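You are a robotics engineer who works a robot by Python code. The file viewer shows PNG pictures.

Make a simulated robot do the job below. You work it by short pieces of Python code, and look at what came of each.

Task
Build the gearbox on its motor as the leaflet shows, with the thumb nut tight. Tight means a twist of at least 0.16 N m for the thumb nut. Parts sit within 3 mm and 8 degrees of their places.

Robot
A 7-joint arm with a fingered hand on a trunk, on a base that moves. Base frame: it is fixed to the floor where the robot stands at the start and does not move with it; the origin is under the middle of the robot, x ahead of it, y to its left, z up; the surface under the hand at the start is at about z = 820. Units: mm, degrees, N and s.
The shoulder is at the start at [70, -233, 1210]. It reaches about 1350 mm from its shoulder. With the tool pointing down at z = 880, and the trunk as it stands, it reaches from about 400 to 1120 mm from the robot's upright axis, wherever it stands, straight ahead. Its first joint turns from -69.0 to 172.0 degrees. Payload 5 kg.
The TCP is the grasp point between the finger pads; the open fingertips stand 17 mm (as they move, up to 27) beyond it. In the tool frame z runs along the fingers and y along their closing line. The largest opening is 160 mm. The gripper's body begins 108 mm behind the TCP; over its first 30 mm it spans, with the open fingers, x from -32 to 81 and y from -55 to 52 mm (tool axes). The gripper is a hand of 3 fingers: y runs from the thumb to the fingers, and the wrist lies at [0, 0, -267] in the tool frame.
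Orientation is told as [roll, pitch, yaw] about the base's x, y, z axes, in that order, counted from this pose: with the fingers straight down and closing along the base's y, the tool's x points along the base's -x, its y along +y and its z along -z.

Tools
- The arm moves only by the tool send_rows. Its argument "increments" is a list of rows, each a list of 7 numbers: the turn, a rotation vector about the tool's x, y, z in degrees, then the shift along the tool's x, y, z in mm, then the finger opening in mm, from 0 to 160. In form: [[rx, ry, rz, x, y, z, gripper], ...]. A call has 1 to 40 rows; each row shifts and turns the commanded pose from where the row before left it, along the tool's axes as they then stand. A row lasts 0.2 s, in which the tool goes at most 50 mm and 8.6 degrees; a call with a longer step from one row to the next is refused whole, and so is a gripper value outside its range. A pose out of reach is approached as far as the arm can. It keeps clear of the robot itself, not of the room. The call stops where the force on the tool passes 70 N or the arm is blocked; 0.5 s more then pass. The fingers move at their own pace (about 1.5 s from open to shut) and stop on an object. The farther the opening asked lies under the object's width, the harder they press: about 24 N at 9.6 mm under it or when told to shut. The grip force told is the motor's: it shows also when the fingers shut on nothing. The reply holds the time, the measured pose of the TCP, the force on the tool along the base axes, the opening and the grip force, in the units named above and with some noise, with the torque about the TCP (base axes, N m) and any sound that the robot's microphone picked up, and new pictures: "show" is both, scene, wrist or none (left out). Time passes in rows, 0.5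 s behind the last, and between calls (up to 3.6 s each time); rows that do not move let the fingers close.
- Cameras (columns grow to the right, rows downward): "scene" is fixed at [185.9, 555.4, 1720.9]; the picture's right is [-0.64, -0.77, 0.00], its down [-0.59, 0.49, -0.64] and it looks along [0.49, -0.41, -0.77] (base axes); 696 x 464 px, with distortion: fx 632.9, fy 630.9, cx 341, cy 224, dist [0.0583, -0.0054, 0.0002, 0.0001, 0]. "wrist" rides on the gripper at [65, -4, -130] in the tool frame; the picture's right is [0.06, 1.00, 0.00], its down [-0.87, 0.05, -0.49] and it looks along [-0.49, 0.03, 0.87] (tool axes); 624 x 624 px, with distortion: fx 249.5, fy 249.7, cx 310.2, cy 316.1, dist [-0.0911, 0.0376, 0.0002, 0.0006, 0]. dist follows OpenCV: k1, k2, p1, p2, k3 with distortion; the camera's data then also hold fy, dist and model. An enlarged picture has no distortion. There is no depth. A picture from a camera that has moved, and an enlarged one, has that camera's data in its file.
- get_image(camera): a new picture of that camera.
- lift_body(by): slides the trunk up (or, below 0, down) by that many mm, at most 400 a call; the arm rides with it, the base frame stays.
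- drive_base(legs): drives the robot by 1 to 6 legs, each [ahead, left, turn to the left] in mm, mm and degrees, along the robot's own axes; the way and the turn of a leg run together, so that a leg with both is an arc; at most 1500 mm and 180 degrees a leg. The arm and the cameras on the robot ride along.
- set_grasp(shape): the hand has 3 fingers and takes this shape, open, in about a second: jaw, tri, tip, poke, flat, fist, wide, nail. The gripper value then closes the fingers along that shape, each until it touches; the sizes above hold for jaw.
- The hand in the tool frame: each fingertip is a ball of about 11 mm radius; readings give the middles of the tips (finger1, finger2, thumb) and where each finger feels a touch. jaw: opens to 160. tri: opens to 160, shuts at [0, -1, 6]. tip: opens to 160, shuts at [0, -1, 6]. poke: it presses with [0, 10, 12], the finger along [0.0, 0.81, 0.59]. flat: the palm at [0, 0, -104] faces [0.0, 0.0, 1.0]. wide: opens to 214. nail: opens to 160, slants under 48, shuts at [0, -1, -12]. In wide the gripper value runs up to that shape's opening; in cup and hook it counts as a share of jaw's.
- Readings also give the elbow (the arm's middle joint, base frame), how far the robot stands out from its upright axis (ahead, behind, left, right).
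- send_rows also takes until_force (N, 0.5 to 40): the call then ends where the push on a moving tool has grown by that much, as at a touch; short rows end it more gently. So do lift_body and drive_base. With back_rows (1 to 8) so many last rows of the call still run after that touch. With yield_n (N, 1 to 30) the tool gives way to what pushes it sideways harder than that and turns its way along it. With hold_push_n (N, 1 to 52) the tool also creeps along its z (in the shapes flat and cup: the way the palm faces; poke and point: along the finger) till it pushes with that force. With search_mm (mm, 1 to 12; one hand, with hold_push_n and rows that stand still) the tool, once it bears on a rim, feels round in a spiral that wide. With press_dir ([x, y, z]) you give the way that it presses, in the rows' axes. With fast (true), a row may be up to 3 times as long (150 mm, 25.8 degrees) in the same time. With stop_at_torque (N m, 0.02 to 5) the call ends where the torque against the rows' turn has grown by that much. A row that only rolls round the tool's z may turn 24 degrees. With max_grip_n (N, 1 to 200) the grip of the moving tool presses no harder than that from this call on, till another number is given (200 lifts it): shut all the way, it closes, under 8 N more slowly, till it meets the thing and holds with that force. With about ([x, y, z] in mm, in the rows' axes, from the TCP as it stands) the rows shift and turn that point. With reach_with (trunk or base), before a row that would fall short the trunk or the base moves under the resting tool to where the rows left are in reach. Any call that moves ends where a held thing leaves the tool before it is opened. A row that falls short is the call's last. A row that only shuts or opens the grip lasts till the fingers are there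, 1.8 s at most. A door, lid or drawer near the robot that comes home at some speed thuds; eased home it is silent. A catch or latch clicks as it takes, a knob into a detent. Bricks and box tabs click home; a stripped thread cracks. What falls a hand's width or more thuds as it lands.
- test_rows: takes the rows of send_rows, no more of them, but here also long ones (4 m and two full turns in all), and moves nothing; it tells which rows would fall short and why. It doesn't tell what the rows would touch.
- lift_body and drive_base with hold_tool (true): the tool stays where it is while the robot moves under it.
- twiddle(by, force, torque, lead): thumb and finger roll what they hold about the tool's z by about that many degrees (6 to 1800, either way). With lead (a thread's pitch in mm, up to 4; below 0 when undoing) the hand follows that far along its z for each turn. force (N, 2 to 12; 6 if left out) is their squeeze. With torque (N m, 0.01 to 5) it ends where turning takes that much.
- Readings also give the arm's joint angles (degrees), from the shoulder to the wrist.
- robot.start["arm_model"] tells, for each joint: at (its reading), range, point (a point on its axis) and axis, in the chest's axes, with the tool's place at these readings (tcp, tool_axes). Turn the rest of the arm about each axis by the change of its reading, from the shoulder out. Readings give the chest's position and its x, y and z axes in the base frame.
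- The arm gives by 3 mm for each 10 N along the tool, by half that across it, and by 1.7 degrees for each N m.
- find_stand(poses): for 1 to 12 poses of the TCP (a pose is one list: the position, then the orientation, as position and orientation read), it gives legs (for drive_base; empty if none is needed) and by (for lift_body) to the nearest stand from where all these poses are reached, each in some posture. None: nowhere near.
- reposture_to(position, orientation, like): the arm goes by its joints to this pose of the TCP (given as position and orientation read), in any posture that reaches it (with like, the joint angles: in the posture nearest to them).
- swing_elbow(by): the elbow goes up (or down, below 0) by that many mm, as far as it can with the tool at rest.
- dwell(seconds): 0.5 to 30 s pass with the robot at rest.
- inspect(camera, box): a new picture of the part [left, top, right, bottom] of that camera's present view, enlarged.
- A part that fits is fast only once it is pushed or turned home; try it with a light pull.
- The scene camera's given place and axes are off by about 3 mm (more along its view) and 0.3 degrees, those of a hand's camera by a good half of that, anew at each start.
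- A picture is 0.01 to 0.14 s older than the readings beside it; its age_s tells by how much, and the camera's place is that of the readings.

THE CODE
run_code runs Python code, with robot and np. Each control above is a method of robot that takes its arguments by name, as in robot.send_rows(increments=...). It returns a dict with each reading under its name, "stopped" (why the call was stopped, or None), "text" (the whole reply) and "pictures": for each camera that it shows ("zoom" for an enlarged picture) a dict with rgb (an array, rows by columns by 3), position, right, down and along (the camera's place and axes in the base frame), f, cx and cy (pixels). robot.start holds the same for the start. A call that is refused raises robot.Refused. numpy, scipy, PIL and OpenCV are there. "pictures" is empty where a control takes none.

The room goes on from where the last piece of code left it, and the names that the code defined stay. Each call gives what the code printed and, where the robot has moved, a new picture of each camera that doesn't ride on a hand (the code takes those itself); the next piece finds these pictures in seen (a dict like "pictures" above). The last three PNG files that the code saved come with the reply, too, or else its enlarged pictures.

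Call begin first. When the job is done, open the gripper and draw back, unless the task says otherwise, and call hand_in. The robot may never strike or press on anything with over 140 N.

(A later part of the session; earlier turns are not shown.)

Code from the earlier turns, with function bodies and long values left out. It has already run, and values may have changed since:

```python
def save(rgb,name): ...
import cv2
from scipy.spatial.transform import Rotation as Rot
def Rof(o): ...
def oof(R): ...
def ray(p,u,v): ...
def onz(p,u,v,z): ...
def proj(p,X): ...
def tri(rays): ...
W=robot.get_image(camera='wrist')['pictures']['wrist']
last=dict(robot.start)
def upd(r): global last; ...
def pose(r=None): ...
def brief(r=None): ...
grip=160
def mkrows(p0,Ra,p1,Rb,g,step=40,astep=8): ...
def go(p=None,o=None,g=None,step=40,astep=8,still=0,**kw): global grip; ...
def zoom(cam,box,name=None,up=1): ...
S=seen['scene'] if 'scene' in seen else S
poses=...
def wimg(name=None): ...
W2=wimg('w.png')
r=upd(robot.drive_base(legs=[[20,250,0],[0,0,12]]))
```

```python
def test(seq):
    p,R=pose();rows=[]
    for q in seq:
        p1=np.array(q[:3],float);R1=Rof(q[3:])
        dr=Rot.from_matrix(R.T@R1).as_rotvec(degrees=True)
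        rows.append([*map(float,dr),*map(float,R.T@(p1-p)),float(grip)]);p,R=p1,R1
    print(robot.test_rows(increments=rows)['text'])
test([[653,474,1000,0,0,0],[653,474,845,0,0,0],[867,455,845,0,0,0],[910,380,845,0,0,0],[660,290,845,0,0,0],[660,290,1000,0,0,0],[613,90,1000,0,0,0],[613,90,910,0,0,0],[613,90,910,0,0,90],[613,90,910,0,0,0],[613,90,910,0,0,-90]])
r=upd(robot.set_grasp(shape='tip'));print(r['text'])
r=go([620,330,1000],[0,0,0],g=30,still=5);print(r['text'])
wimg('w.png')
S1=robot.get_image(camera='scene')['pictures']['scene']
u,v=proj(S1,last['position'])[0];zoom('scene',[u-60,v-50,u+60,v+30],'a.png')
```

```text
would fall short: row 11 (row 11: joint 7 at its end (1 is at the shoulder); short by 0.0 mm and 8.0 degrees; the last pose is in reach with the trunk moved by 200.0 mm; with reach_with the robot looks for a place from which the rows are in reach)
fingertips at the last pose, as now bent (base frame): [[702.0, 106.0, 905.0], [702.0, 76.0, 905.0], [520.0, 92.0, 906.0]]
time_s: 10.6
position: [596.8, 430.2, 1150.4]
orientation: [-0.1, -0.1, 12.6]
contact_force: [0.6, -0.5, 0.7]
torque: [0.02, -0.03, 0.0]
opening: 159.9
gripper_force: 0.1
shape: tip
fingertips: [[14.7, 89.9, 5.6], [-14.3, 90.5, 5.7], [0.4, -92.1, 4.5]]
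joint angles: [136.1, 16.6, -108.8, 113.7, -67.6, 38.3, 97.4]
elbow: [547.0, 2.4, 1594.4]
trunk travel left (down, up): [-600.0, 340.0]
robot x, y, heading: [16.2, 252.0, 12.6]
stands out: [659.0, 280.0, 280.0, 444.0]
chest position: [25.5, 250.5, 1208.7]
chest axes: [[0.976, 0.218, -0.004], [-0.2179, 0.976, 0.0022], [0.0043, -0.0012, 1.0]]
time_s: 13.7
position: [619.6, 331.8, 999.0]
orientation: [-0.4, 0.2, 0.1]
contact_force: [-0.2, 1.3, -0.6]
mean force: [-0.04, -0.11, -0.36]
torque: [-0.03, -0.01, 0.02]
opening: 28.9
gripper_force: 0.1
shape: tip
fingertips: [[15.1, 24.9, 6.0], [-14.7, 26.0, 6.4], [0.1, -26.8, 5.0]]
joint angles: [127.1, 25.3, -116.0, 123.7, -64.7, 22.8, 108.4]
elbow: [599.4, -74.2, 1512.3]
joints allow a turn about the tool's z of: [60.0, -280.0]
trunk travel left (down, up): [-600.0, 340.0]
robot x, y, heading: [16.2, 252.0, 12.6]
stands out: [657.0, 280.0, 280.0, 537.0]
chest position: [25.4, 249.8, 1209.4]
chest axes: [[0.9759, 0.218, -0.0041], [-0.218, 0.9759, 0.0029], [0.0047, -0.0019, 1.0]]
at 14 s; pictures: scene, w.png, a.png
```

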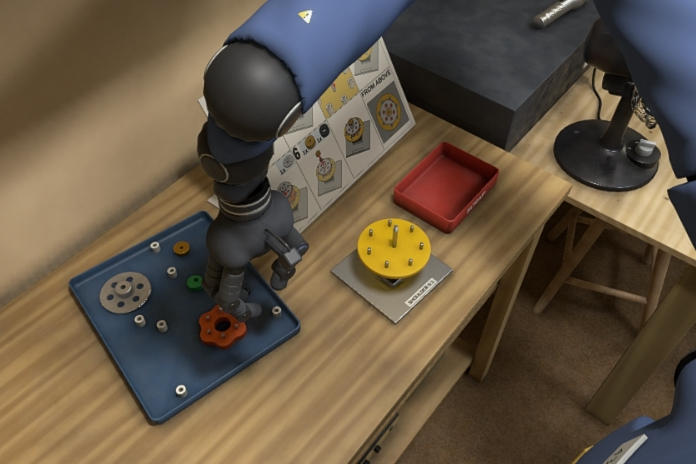

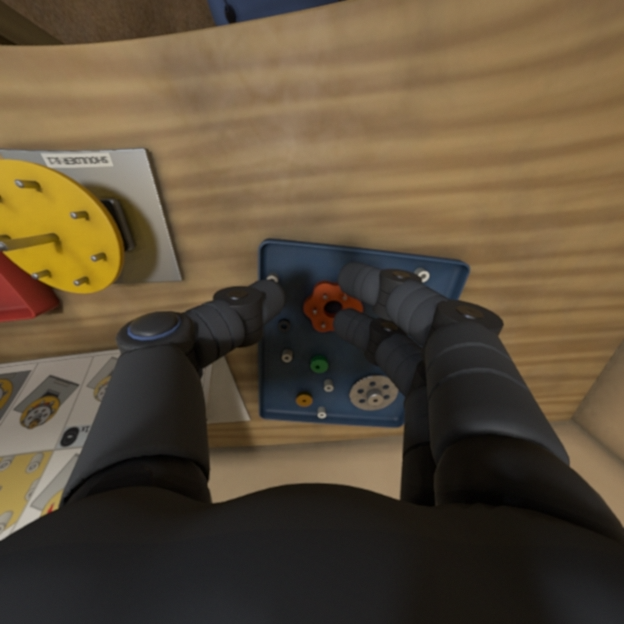

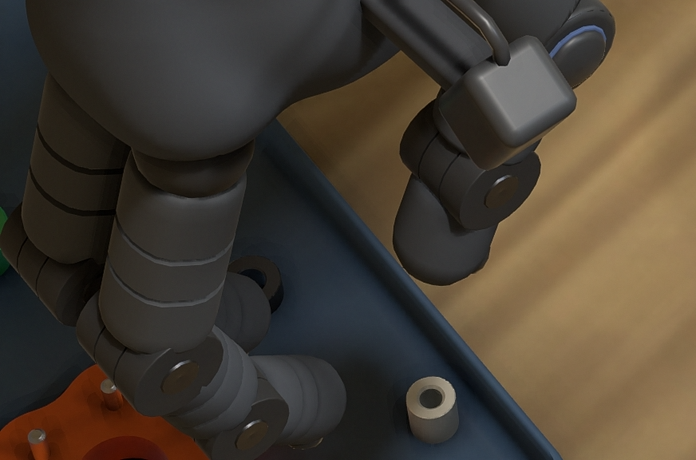

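```python
zt=np.array(S['down']);yt=-np.array(S['right']);zt/=np.linalg.norm(zt);yt-=zt*(yt@zt);yt/=np.linalg.norm(yt)
Rs=np.array([np.cross(yt,zt),yt,zt]).T
print(oof(Rs))
test([[600,300,1100,0,0,0],[560,280,1100,*oof(Rs)]])
```

```text
[ -0.    50.47 -39.82]
every row is in reach
fingertips at the last pose, as now bent (base frame): [[564.0, 307.0, 1108.0], [580.0, 296.0, 1085.0], [539.0, 261.0, 1097.0]]
at 14 s; pictures: scene
```

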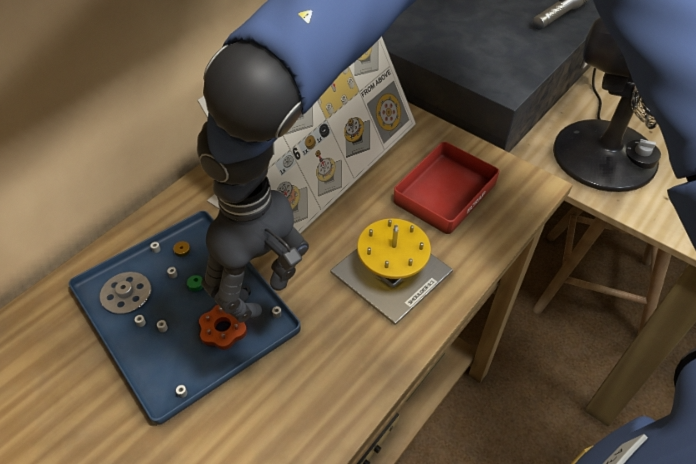

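```python
go([600,300,1100],[0,0,0]);go([540,280,1130],Rs,still=2);brief()
def side(name):
    u,v=proj(S1,last['position'])[0];p=zoom('scene',[u-70,v-70,u+70,v+25])
    im=np.array(p['rgb']).copy()
    P,R=pose()
    for t in last['fingertips']:
        q=proj(p,P+R@np.array(t))[0];cv2.circle(im,(int(q[0]),int(q[1])),2,(255,0,0),-1)
    for yy in range(-60,61,10):
        for zz in range(-60,31,10):
            q=proj(p,P+R@np.array([0,yy,zz]))[0];cv2.circle(im,(int(q[0]),int(q[1])),1,(0,255,0) if (yy or zz) else (255,255,0),-1)
    save(cv2.resize(im,None,fx=1.5,fy=1.5,interpolation=cv2.INTER_CUBIC),name);print(name,last['opening'],last['fingertips'])
go(g=16,still=4);side('a.png')
upd(robot.set_grasp(shape='nail'));go(g=16,still=9);side('b.png')
go(g=30,still=4);side('c.png')
```

```text
t 17.2 pos [538.6, 278.9, 1129.6] ori [-0.2, 50.7, -40.2] F [-0.5, -0.7, -0.2] T [0.02, 0.01, 0.02] open 28.9 gf 0.1 stop None
a.png 15.6 [[15.1, 19.2, 6.7], [-15.0, 18.7, 6.2], [0.3, -20.6, 5.5]]
b.png 16.2 [[14.4, 17.9, -12.3], [-14.6, 17.7, -12.6], [-0.5, -19.6, -13.3]]
c.png 28.6 [[14.9, 24.9, -12.3], [-15.4, 25.4, -12.4], [0.5, -27.3, -12.9]]
at 26 s; pictures: scene, a.png, b.png, c.png
```

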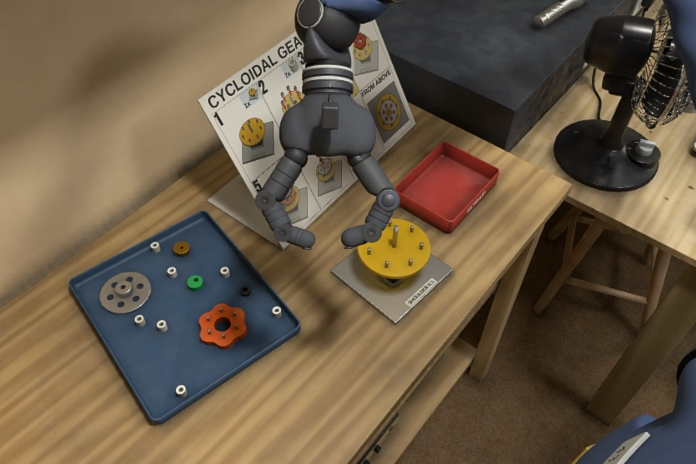

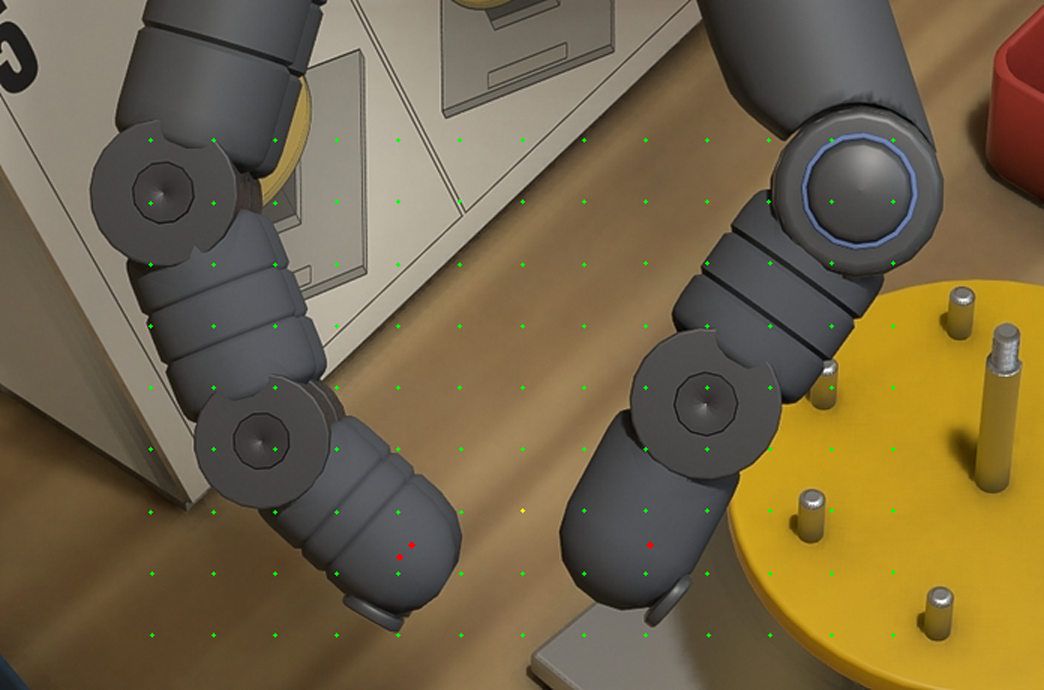

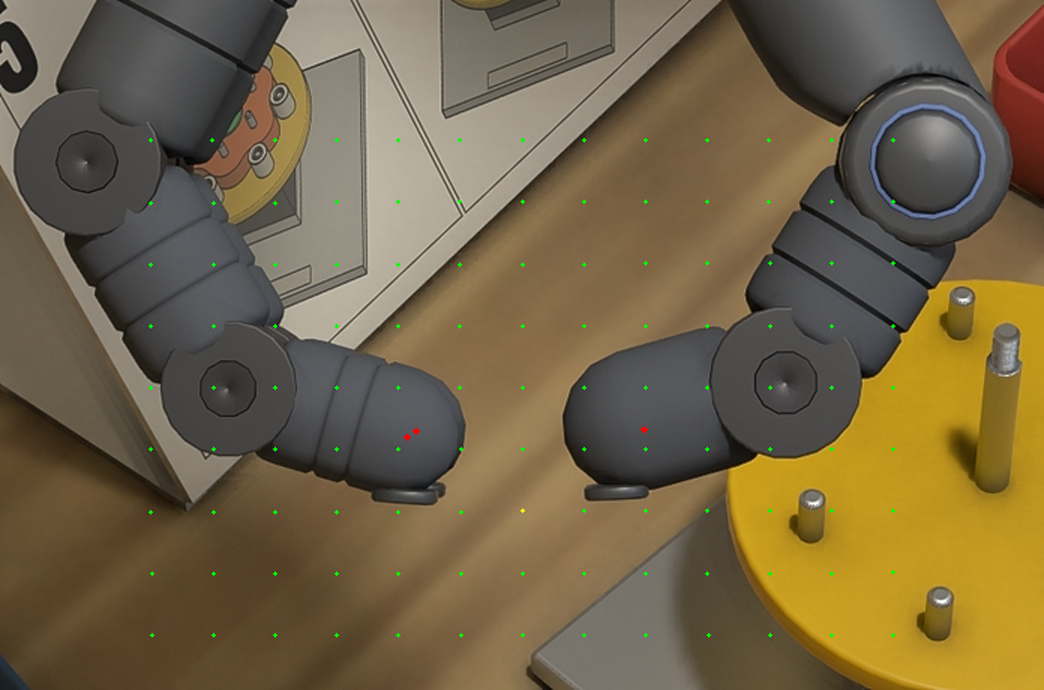

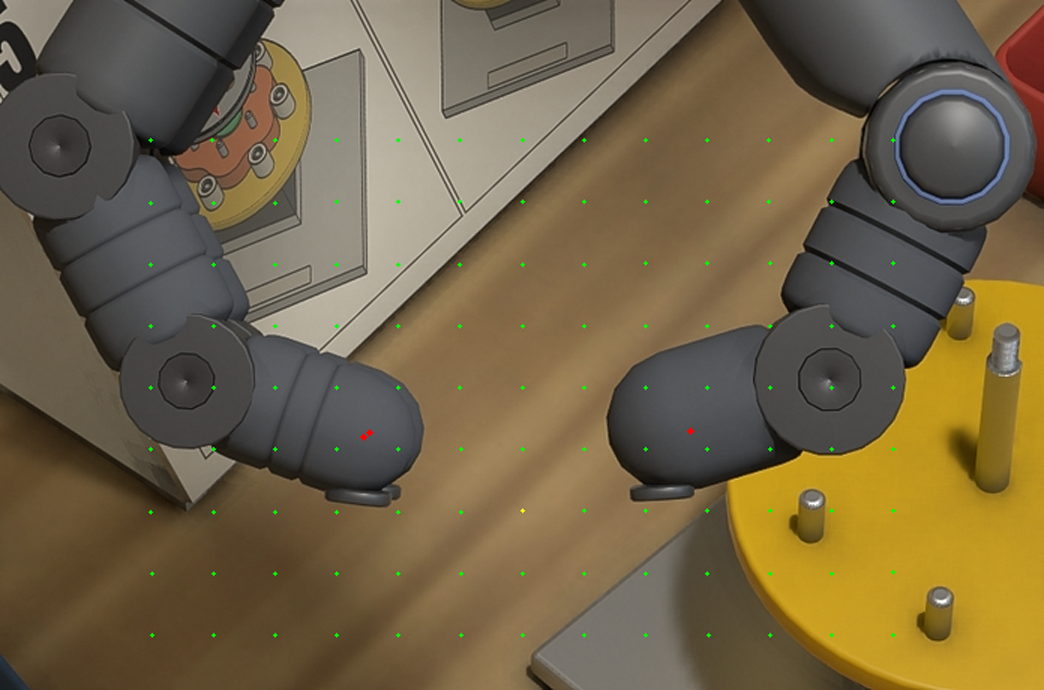

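```python
go(g=0,still=6);print(last['text'])
zoom('wrist',[230,230,400,400],'a.png')
go(g=30,still=2);upd(robot.set_grasp(shape='tip'));go(g=0,still=10);print(last['text'])
zoom('wrist',[230,210,400,380],'b.png');side('c.png')
```

```text
time_s: 28.7
position: [538.7, 279.4, 1129.5]
orientation: [-0.1, 50.6, -40.2]
contact_force: [-0.2, 0.0, -0.3]
mean force: [0.11, -0.04, -0.14]
torque: [-0.02, 0.0, 0.01]
opening: 0.0
gripper_force: 23.8
shape: nail
fingertips: [[14.7, 3.0, -12.8], [-15.1, 3.0, -12.4], [-0.2, -7.5, -15.2]]
joint angles: [115.2, 54.9, -101.3, 123.5, -47.4, 55.8, 147.5]
elbow: [549.7, -316.5, 1354.2]
joints allow a turn about the tool's z of: [20.0, -330.0]
trunk travel left (down, up): [-600.0, 340.0]
robot x, y, heading: [16.2, 252.0, 12.6]
stands out: [695.0, 280.0, 280.0, 763.0]
chest position: [26.3, 247.7, 1211.8]
chest axes: [[0.9759, 0.218, -0.0037], [-0.218, 0.9759, 0.0045], [0.0046, -0.0036, 1.0]]
time_s: 39.1
position: [538.7, 279.4, 1129.5]
orientation: [-0.3, 50.5, -40.1]
contact_force: [-0.1, 0.1, 1.1]
mean force: [0.0, -0.13, -0.04]
torque: [-0.02, -0.01, -0.01]
opening: 0.1
gripper_force: 23.8
shape: tip
fingertips: [[14.8, 4.0, 5.2], [-15.7, 4.2, 5.4], [-0.2, -4.4, 3.1]]
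joint angles: [115.2, 54.9, -101.3, 123.5, -47.4, 55.8, 147.5]
elbow: [549.7, -316.5, 1354.2]
joints allow a turn about the tool's z of: [20.0, -330.0]
trunk travel left (down, up): [-600.0, 340.0]
robot x, y, heading: [16.2, 252.0, 12.6]
stands out: [695.0, 280.0, 280.0, 763.0]
chest position: [26.3, 247.7, 1211.8]
chest axes: [[0.9759, 0.218, -0.0037], [-0.218, 0.9759, 0.0045], [0.0046, -0.0036, 1.0]]
c.png 0.1 [[14.8, 4.0, 5.2], [-15.7, 4.2, 5.4], [-0.2, -4.4, 3.1]]
at 40 s; pictures: scene, a.png, b.png, c.png
```

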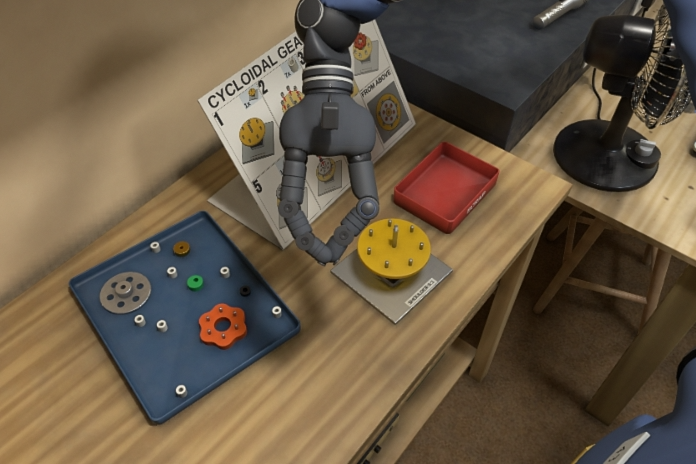

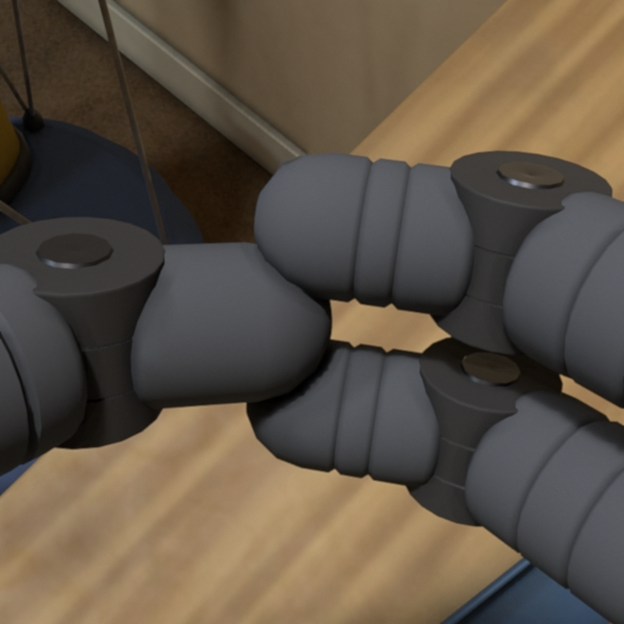

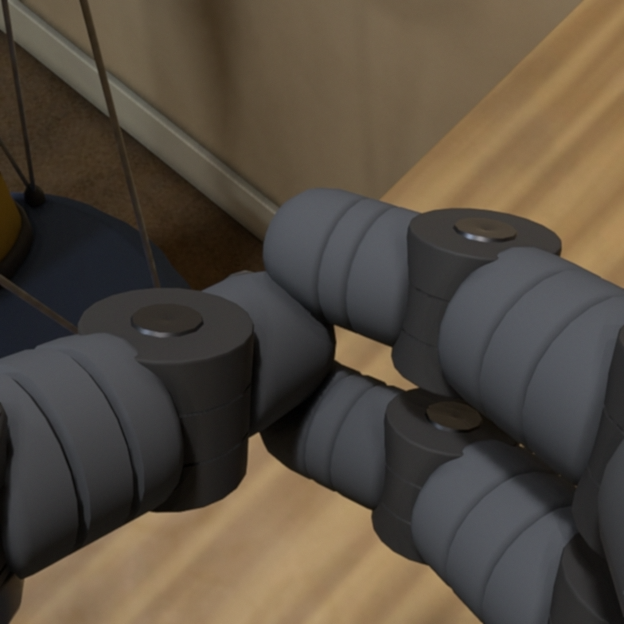

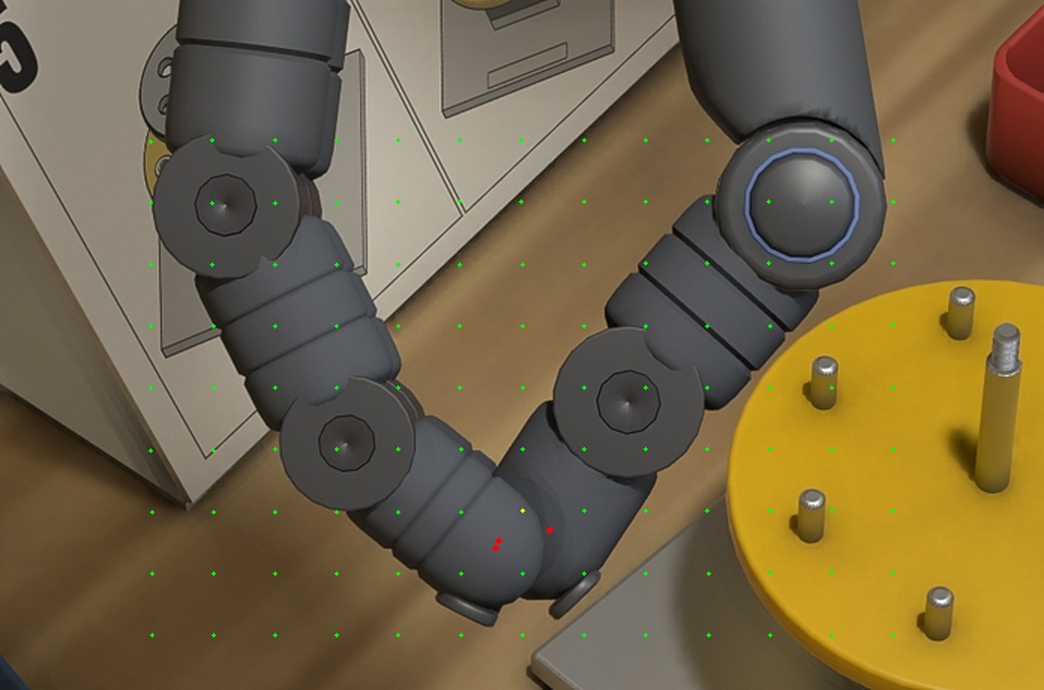

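```python
go([580,280,1130],[0,0,0],g=100)
go([600,90,1130],[0,0,0]);go([600,90,1020],[0,0,0],still=2);brief()
r=robot.get_image(camera='wrist');print(r.keys());print(r['text'])
for i in range(5):
    p=robot.inspect(camera='wrist',box=[250,250,354,354])['pictures']['zoom'];print(p['position'],p['right']*1000,p['along']*1000,p['f'],p['cx'],p['cy'])
for i in range(5):
    r=upd(robot.dwell(seconds=0.5));brief()
wimg('w.png')
```

```text
t 46.9 pos [600.5, 91.0, 1020.5] ori [-0.3, 0.1, -0.1] F [-0.6, 0.2, -0.8] T [0.03, -0.01, -0.02] open 99.5 gf 0.0 stop None
dict_keys(['stopped', 'text', 'taken', 'pictures'])
taken
[ 534.8   87.9 1150.1] [-59.1 998.2  -5.1] [ 489.7   24.5 -871.5] 1481.0 361.6 397.0
[ 534.8   87.9 1150.1] [-59.1 998.2  -5.1] [ 489.7   24.5 -871.5] 1481.0 361.6 397.0
[ 534.8   87.9 1150.1] [-59.1 998.2  -5.1] [ 489.7   24.5 -871.5] 1481.0 361.6 397.0
[ 534.8   87.9 1150.1] [-59.1 998.2  -5.1] [ 489.7   24.5 -871.5] 1481.0 361.6 397.0
[ 534.8   87.9 1150.1] [-59.1 998.2  -5.1] [ 489.7   24.5 -871.5] 1481.0 361.6 397.0
t 47.4 pos [600.4, 91.0, 1020.7] ori [-0.3, 0.1, -0.1] F [0.0, 0.2, -0.5] T [0.01, 0.02, 0.0] open 99.5 gf 0.0 stop None
t 47.9 pos [600.4, 91.0, 1020.7] ori [-0.3, 0.1, -0.1] F [-0.2, 0.2, 0.2] T [0.01, 0.01, -0.02] open 99.5 gf 0.0 stop None
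t 48.4 pos [600.4, 91.0, 1020.7] ori [-0.3, 0.1, -0.1] F [0.0, -0.2, 0.1] T [-0.01, 0.0, -0.02] open 99.5 gf 0.1 stop None
t 48.9 pos [600.4, 91.0, 1020.7] ori [-0.3, 0.1, -0.1] F [0.2, 0.6, -1.1] T [0.01, 0.01, 0.01] open 99.5 gf 0.0 stop None
t 49.4 pos [600.4, 91.0, 1020.7] ori [-0.3, 0.1, -0.1] F [-0.9, -0.7, -0.3] T [-0.01, -0.02, -0.02] open 99.5 gf 0.1 stop None
at 49 s; pictures: scene, w.png
```

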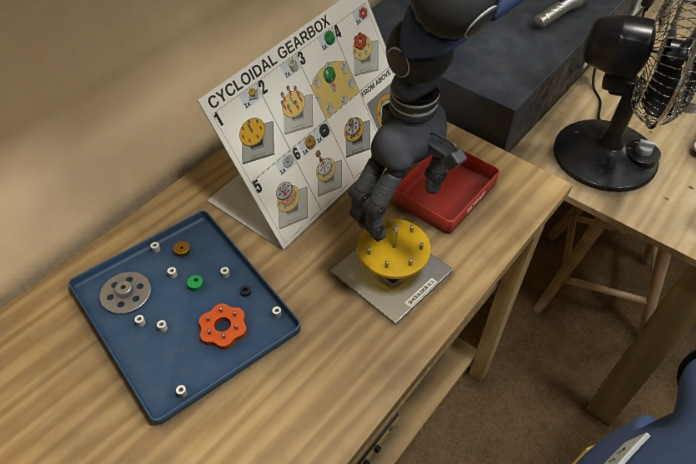

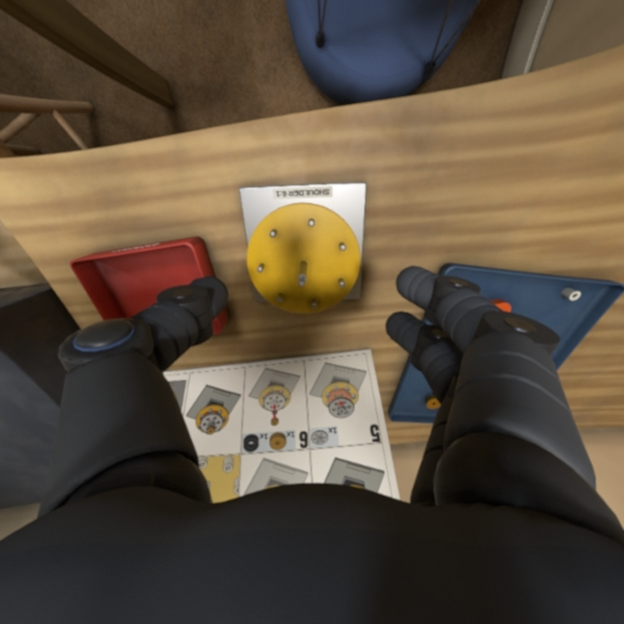

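```python
def zoom_at(cam,X,half,name=None,up=1):
    # half = half width in mm
    base=S if cam=='scene' else dict(robot.get_image(camera='wrist')['pictures']['wrist'])
    u,v=proj(base,X)[0];d=np.linalg.norm(np.array(X)-base['position'])
    h=max(half/d*base['f'],20)
    w,hh=(696,464) if cam=='scene' else (624,624)
    box=[max(0,u-h),max(0,v-h),min(w,u+h),min(hh,v+h)]
    p=dict(zoom(cam,box,name,up));p['cam']=cam;p['tool']=pose();p['tips']=last.get('fingertips')
    return p
MV=[]
C0=np.array([613,90,915.])
for pos,o in [([615,90,1000],[0,0,0]),([613,90,1000],[0,0,60]),([613,90,1000],[0,0,120]),([613,90,1000],[0,0,-55])]:
    go(pos,o,still=3);brief()
    MV.append(zoom_at('wrist',C0,70))
def grid(ims,name,cols=2):
    ims=[np.asarray(i) for i in ims];h=max(i.shape[0] for i in ims);w=max(i.shape[1] for i in ims)
    rows=(len(ims)+cols-1)//cols;out=np.zeros((h*rows,w*cols,3),np.uint8)
    for k,i in enumerate(ims): out[(k//cols)*h:(k//cols)*h+i.shape[0],(k%cols)*w:(k%cols)*w+i.shape[1]]=i
    save(out,name)
grid([p['rgb'] for p in MV],'a.png')
print(last['text'])
```

```text
t 50.3 pos [616.0, 91.0, 1000.3] ori [0.1, -0.3, 0.0] F [-0.2, 0.3, 0.4] T [0.01, -0.04, 0.0] open 99.5 gf 0.0 stop None
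t 52.6 pos [613.5, 87.9, 1001.0] ori [-0.1, -0.1, 59.9] F [0.0, 0.8, 0.1] T [0.02, 0.01, 0.0] open 99.5 gf 0.1 stop None
t 54.9 pos [612.3, 90.2, 999.8] ori [0.4, -0.2, 119.9] F [-0.5, -0.1, 0.2] T [0.02, 0.02, 0.02] open 99.5 gf 0.0 stop None
t 60.0 pos [612.4, 90.1, 999.3] ori [0.2, -0.4, -55.0] F [0.8, 0.2, -0.1] T [-0.01, 0.02, -0.01] open 99.5 gf 0.0 stop None
time_s: 60.0
position: [612.4, 90.1, 999.3]
orientation: [0.2, -0.4, -55.0]
contact_force: [0.8, 0.2, -0.1]
mean force: [0.04, -0.36, -0.3]
torque: [-0.01, 0.02, -0.01]
opening: 99.5
gripper_force: 0.0
shape: tip
fingertips: [[15.2, 59.8, 6.9], [-15.1, 60.3, 7.9], [0.5, -62.5, 5.1]]
joint angles: [137.4, 50.7, -127.5, 135.6, -71.5, 20.2, 146.1]
elbow: [496.7, -308.5, 1471.2]
joints allow a turn about the tool's z of: [20.0, -310.0]
trunk travel left (down, up): [-600.0, 340.0]
robot x, y, heading: [16.2, 252.0, 12.6]
stands out: [636.0, 280.0, 280.0, 751.0]
chest position: [24.8, 247.6, 1209.0]
chest axes: [[0.9759, 0.218, -0.0033], [-0.218, 0.9759, 0.0045], [0.0042, -0.0037, 1.0]]
at 60 s; pictures: scene, a.png
```

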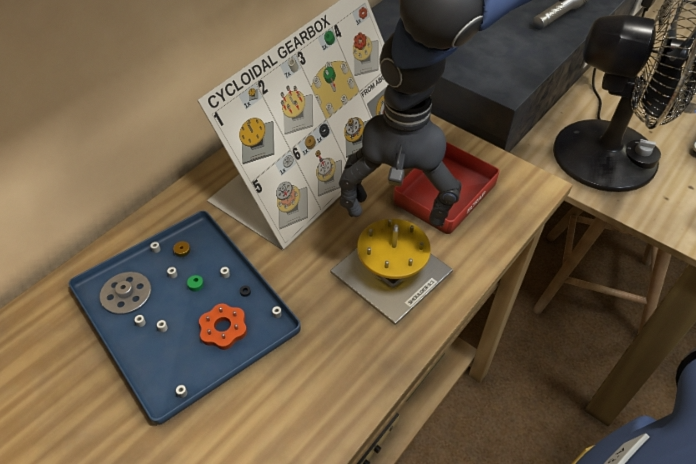

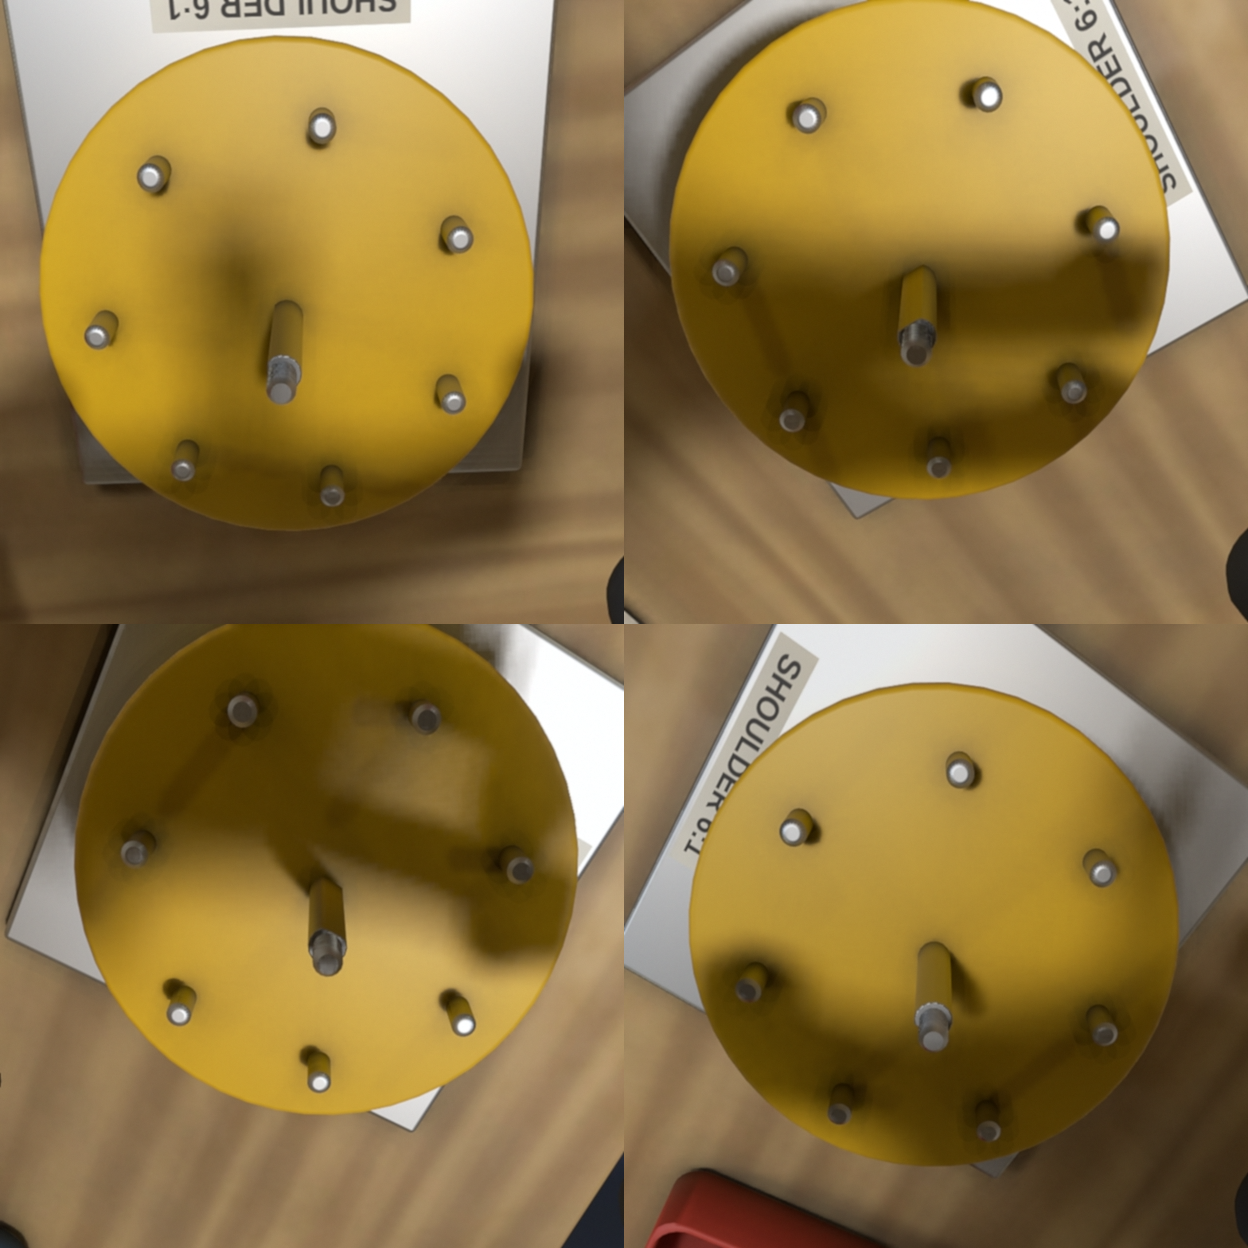

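```python
from scipy import ndimage as ndi
from scipy.optimize import least_squares
def rect(p,X,half,res=0.1):
    # plan view on plane z=X[2]; columns = +x, rows = -y (seen from above)
    n=int(round(half/res));g=np.arange(-n,n+1)*res
    gx,gy=np.meshgrid(g,-g)
    P=np.stack([X[0]+gx.ravel(),X[1]+gy.ravel(),np.full(gx.size,X[2])],1)
    uv=proj(p,P).astype(np.float32)
    return cv2.remap(np.asarray(p['rgb']),uv[:,0].reshape(gx.shape),uv[:,1].reshape(gx.shape),cv2.INTER_CUBIC)
def findcirc(p,X,radii,search=2.5,res=0.1,signs=None):
    half=max(radii)+search+1;im=rect(p,X,half,res).astype(np.float32);n=im.shape[0]//2
    im=ndi.gaussian_filter(im,(1.5,1.5,0))
    gy,gx=np.gradient(im,axis=(0,1))
    th=np.linspace(0,2*np.pi,72,endpoint=False);s=int(search/res)
    sc=np.zeros((2*s+1,2*s+1))
    for k,r in enumerate(radii):
        for t in th:
            g=gx*np.cos(t)+gy*np.sin(t)
            if signs and signs[k]: g=np.maximum(g.sum(2)*signs[k],0)
            else: g=np.abs(g).sum(2)
            g=np.sqrt(g)
            sc+=cv2.getRectSubPix(g.astype(np.float32),(2*s+1,2*s+1),(n+r/res*np.cos(t),n+r/res*np.sin(t)))
    i,j=np.unravel_index(sc.argmax(),sc.shape)
    return np.array([X[0]+(j-s)*res,X[1]-(i-s)*res,X[2]]),sc.max()/72/len(radii)
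for pos,o in [([613,90,985],[0,0,0]),([580,120,985],[0,-20,0]),([640,50,990],[0,15,0]),([613,130,990],[20,0,20])]:
    go(pos,o,still=3);brief()
    MV.append(zoom_at('wrist',C0,70))
go([613,90,1020],[0,0,0]);go([600,330,1020],[0,0,0],still=2)
MS=zoom_at('scene',C0,70)
px0=[(322,128),(460,239),(454,401),(332,493),(183,468),(96,336),(150,177),(281,392)]
px3=[(790-624,832-624),(959-624,773-624),(1102-624,872-624),(1105-624,1033-624),(989-624,1131-624),(839-624,1112-624),(748-624,990-624),(932-624,1040-624)]
px2=[(520,870-624),(464,1025-624),(319,1082-624),(179,1014-624),(135,851-624),(242,712-624),(427,718-624),(328,964-624)]
MP=[]
for a,b,c in zip(px0,px3,px2):
    X,e=tri([ray(MV[0],*a),ray(MV[3],*b),ray(MV[2],*c)]);print(X,e);MP.append(X)
```

```text
t 62.1 pos [615.1, 89.6, 985.4] ori [0.3, 0.2, 0.2] F [-0.7, -0.3, -0.1] T [0.01, -0.01, -0.01] open 99.5 gf 0.0 stop None
t 63.0 pos [594.3, 104.6, 984.5] ori [0.0, -10.8, 0.1] F [-0.2, -0.5, -0.4] T [0.01, -0.01, 0.02] open 99.5 gf 0.0 stop None
t 64.4 pos [640.3, 52.8, 990.2] ori [0.2, 14.8, 0.2] F [0.4, 0.1, -0.4] T [-0.01, 0.0, 0.0] open 99.5 gf 0.1 stop None
t 65.9 pos [614.1, 128.1, 990.8] ori [19.8, 0.3, 19.8] F [0.2, 0.1, -0.1] T [0.01, -0.02, 0.01] open 99.5 gf 0.0 stop None
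[573.73  74.14 862.72] [16.55, 2.78, 19.01]
[586.52 108.28 924.85] [11.14, 14.84, 25.76]
[612.68 116.02 953.96] [2.98, 13.61, 15.81]
[636.06 101.49 959.58] [7.16, 6.11, 2.61]
[644.16  73.54 948.09] [12.4, 4.07, 15.8]
[631.09  46.2  911.91] [12.07, 11.99, 23.95]
[598.47  37.22 847.3 ] [7.21, 13.15, 12.45]
[615.98  82.96 953.15] [0.62, 0.58, 1.15]
at 69 s; pictures: scene, 095_zoom.png, 098_zoom.png, 101_zoom.png
```

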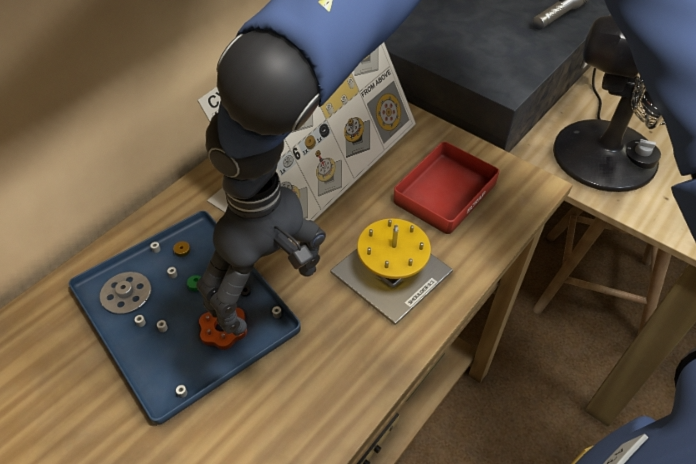

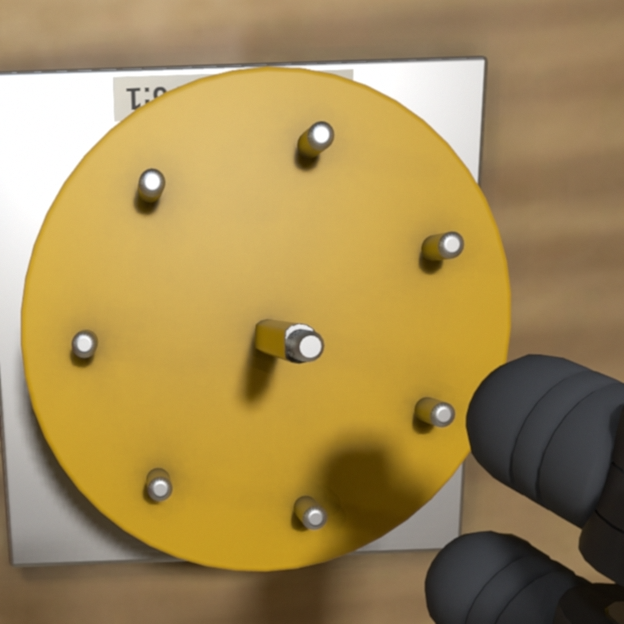

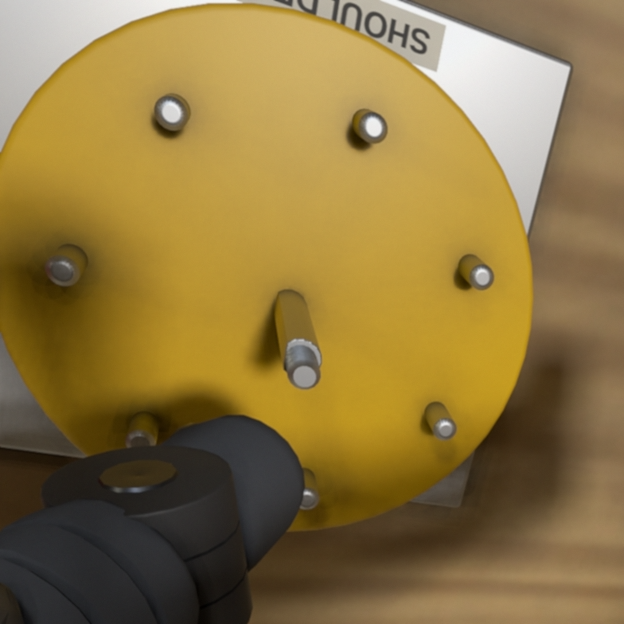

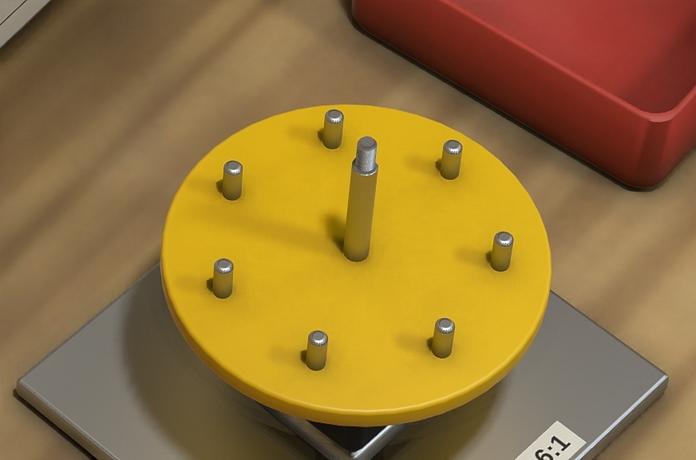

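```python
def go(p=None,o=None,g=None,step=40,astep=8,still=0,**kw):
    global grip
    p0,Ra=pose()
    if g is not None: grip=g
    p1=p0 if p is None else np.array(p,float)
    Rb=Ra if o is None else (Rof(o) if np.ndim(o)==1 else o)
    rows=mkrows(p0,Ra,p1,Rb,grip,step,astep)+[[0,0,0,0,0,0,float(grip)]]*still
    while rows:
        r=upd(robot.send_rows(increments=rows[:40],**kw)); rows=rows[40:]
        for l in r['text'].split('\n'):
            if 'out of reach' in l or 'sound' in l.lower() or 'heard' in l.lower(): print('!!',l)
        if 'out of reach' in r['text']: raise RuntimeError('short')
        if r['stopped']: print('STOPPED',r['stopped']);break
    return r
MP=[onz(MV[0],*a,912) for a in px0[:7]]+[np.array([616,83,953.])]
print(np.array(MP))
views=MV+[MS]
tiles=[];obs=[]
for vi,p in enumerate(views):
    for k,X in enumerate(MP):
        Xc,sc=findcirc(p,X,[1.6] if k<7 else [2.0],search=4,signs=[-1])
        im=rect(p,Xc,6,0.1).copy();cv2.circle(im,(60,60),1,(255,0,0),-1);tiles.append(im)
        obs.append((vi,k,proj(p,Xc)[0],sc))
grid(tiles,'a.png',cols=8)
```

```text
[[573.41  89.07 912.  ]
 [593.9  120.72 912.  ]
 [631.19 124.41 912.  ]
 [657.2   97.15 912.  ]
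 [652.55  59.93 912.  ]
 [620.45  40.12 912.  ]
 [585.17  53.25 912.  ]
 [616.    83.   953.  ]]
at 69 s; pictures: a.png
```

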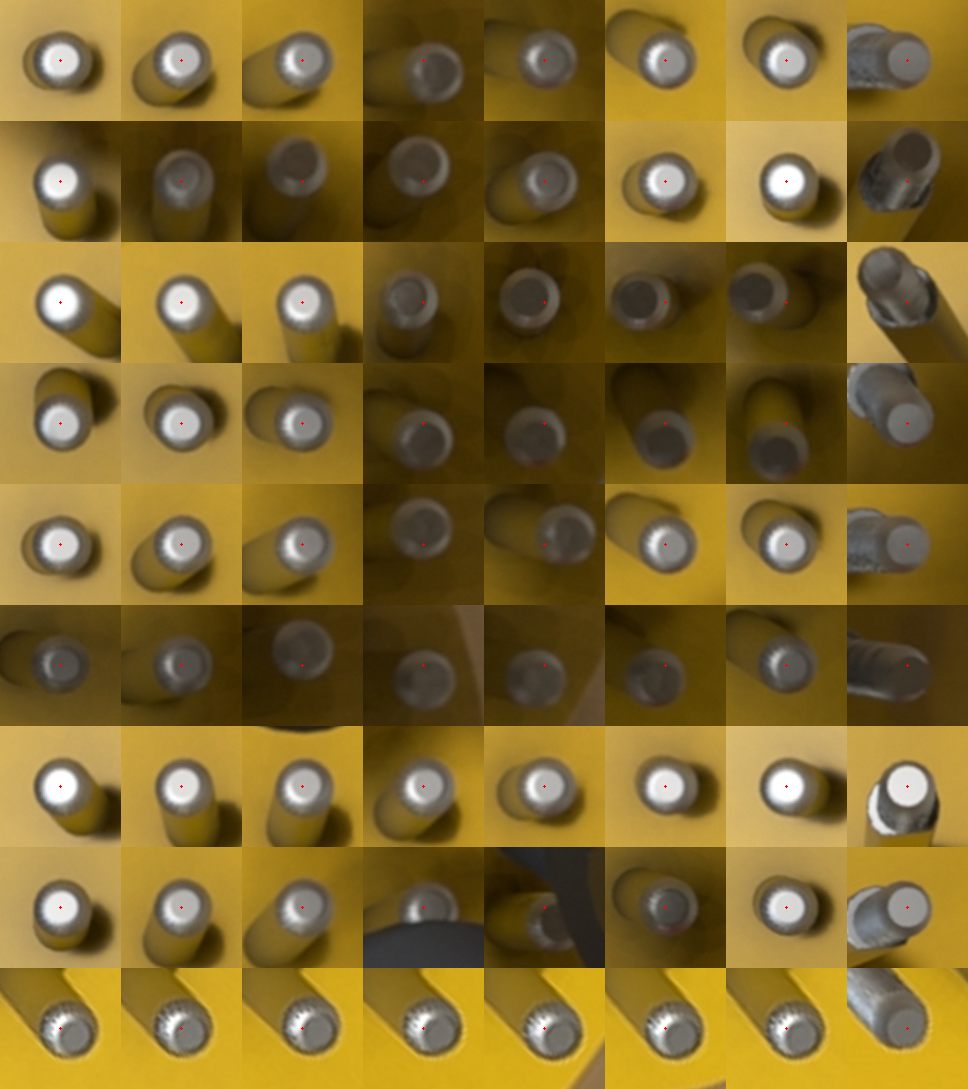

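```python
good={0:[0,1,2,5,6,7],1:[0,5,6],2:[0,1,2],3:[0,1,2],4:[0,1,2,5,6,7],6:list(range(8)),7:[0,1,2,6,7]}
OBS=[(views[vi],('m',k),uv) for vi,k,uv,sc in obs if vi in good and k in good[vi]]
rp=[(181,388),(276,309.5),(161.5,324),(139,319),(224.5,270.5),(171.7,270.5),(154.5,244.5)]
RP=[onz(S,*a,839) for a in rp];print(np.array(RP))
TP=dict(cam=onz(S,195,281,836),nut=onz(S,181,247,835),sp=onz(S,245,290,832),disc=onz(S,222,324,835),out=onz(S,123,287,845));print(TP)
TV=[]
for pos,o in [([720,400,930],[0,0,0]),([800,420,930],[0,0,0]),([760,420,930],[0,0,70]),([760,420,930],[0,0,-50])]:
    go(pos,o,g=140,still=3);brief()
    TV.append([zoom_at('wrist',X,22) for X in RP])
grid([cv2.resize(p['rgb'],(180,180),interpolation=cv2.INTER_AREA) for v in TV for p in v],'a.png',cols=7)
```

```text
[[654.18 472.94 839.  ]
 [673.86 285.87 839.  ]
 [768.82 440.79 839.  ]
 [799.93 463.45 839.  ]
 [792.74 307.23 839.  ]
 [849.99 375.57 839.  ]
 [918.16 370.06 839.  ]]
{'cam': array([808.27, 356.14, 836.  ]), 'nut': array([886.97, 336.6 , 835.  ]), 'sp': array([741.88, 300.99, 832.  ]), 'disc': array([709.53, 366.71, 835.  ]), 'out': array([867.35, 454.63, 845.  ])}
t 71.0 pos [718.5, 405.1, 930.4] ori [0.0, 0.1, 0.0] F [0.0, 0.2, 0.8] T [0.01, 0.0, -0.03] open 139.8 gf 0.0 stop None
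t 72.2 pos [798.3, 417.6, 930.8] ori [0.0, 0.1, 0.0] F [0.5, -0.1, 0.7] T [-0.01, -0.01, -0.01] open 139.8 gf 0.0 stop None
t 74.7 pos [762.0, 419.6, 928.2] ori [-0.3, 0.0, 70.0] F [0.3, -0.3, -0.2] T [0.0, 0.01, -0.02] open 139.8 gf 0.1 stop None
t 78.6 pos [760.2, 419.2, 931.2] ori [-0.1, 0.0, -50.0] F [-0.2, 0.7, -1.0] T [-0.01, -0.01, -0.01] open 139.8 gf 0.0 stop None
at 79 s; pictures: scene, a.png
```

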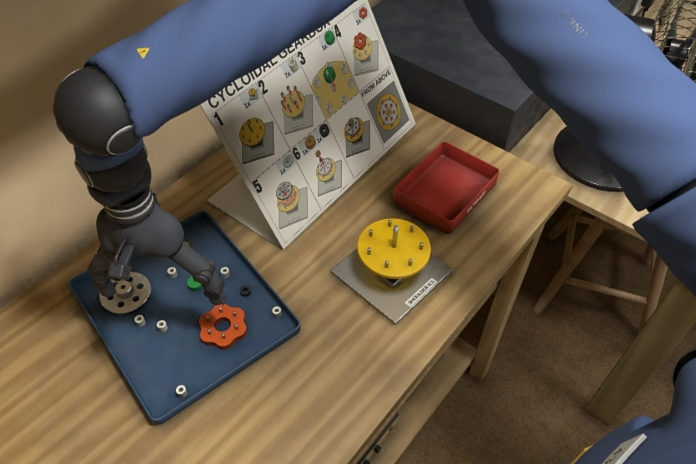

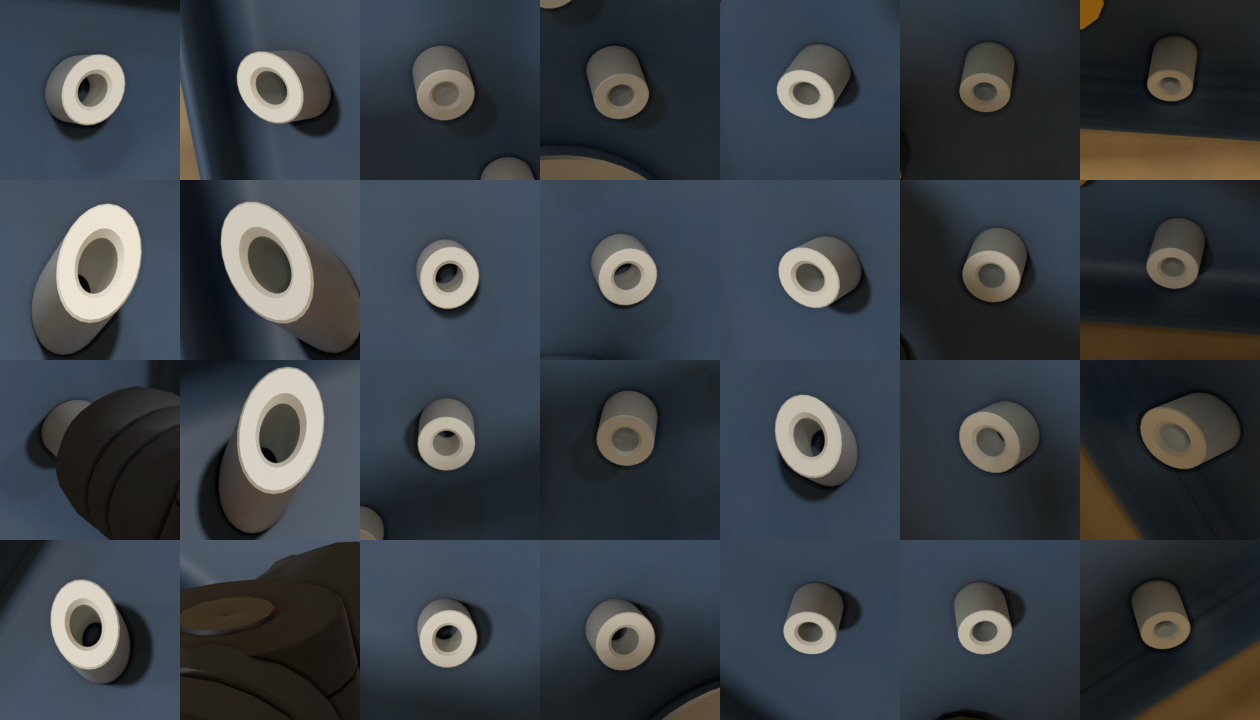

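```python
go([640,330,1050],[0,0,0],still=2)
go([560,300,1150],[0,0,0],still=2)
SV=[zoom_at('scene',X,50) for X in RP]
tiles=[]
OBS=[o for o in OBS if o[1][0]=='m']
for vi,v in enumerate(TV+[SV]):
    for k,p in enumerate(v):
        Xc,sc=findcirc(p,RP[k],[7.0],search=6,res=0.15,signs=[-1])
        im=rect(p,Xc,12,0.15).copy();cv2.circle(im,(80,80),1,(255,0,0),-1);cv2.circle(im,(80,80),47,(255,0,0),1);tiles.append(im)
        if (vi,k) not in [(2,0),(3,1)]: OBS.append((p,('r',k),proj(p,Xc)[0]))
grid(tiles,'a.png',cols=7)
```

```text
at 82 s; pictures: scene, a.png
```

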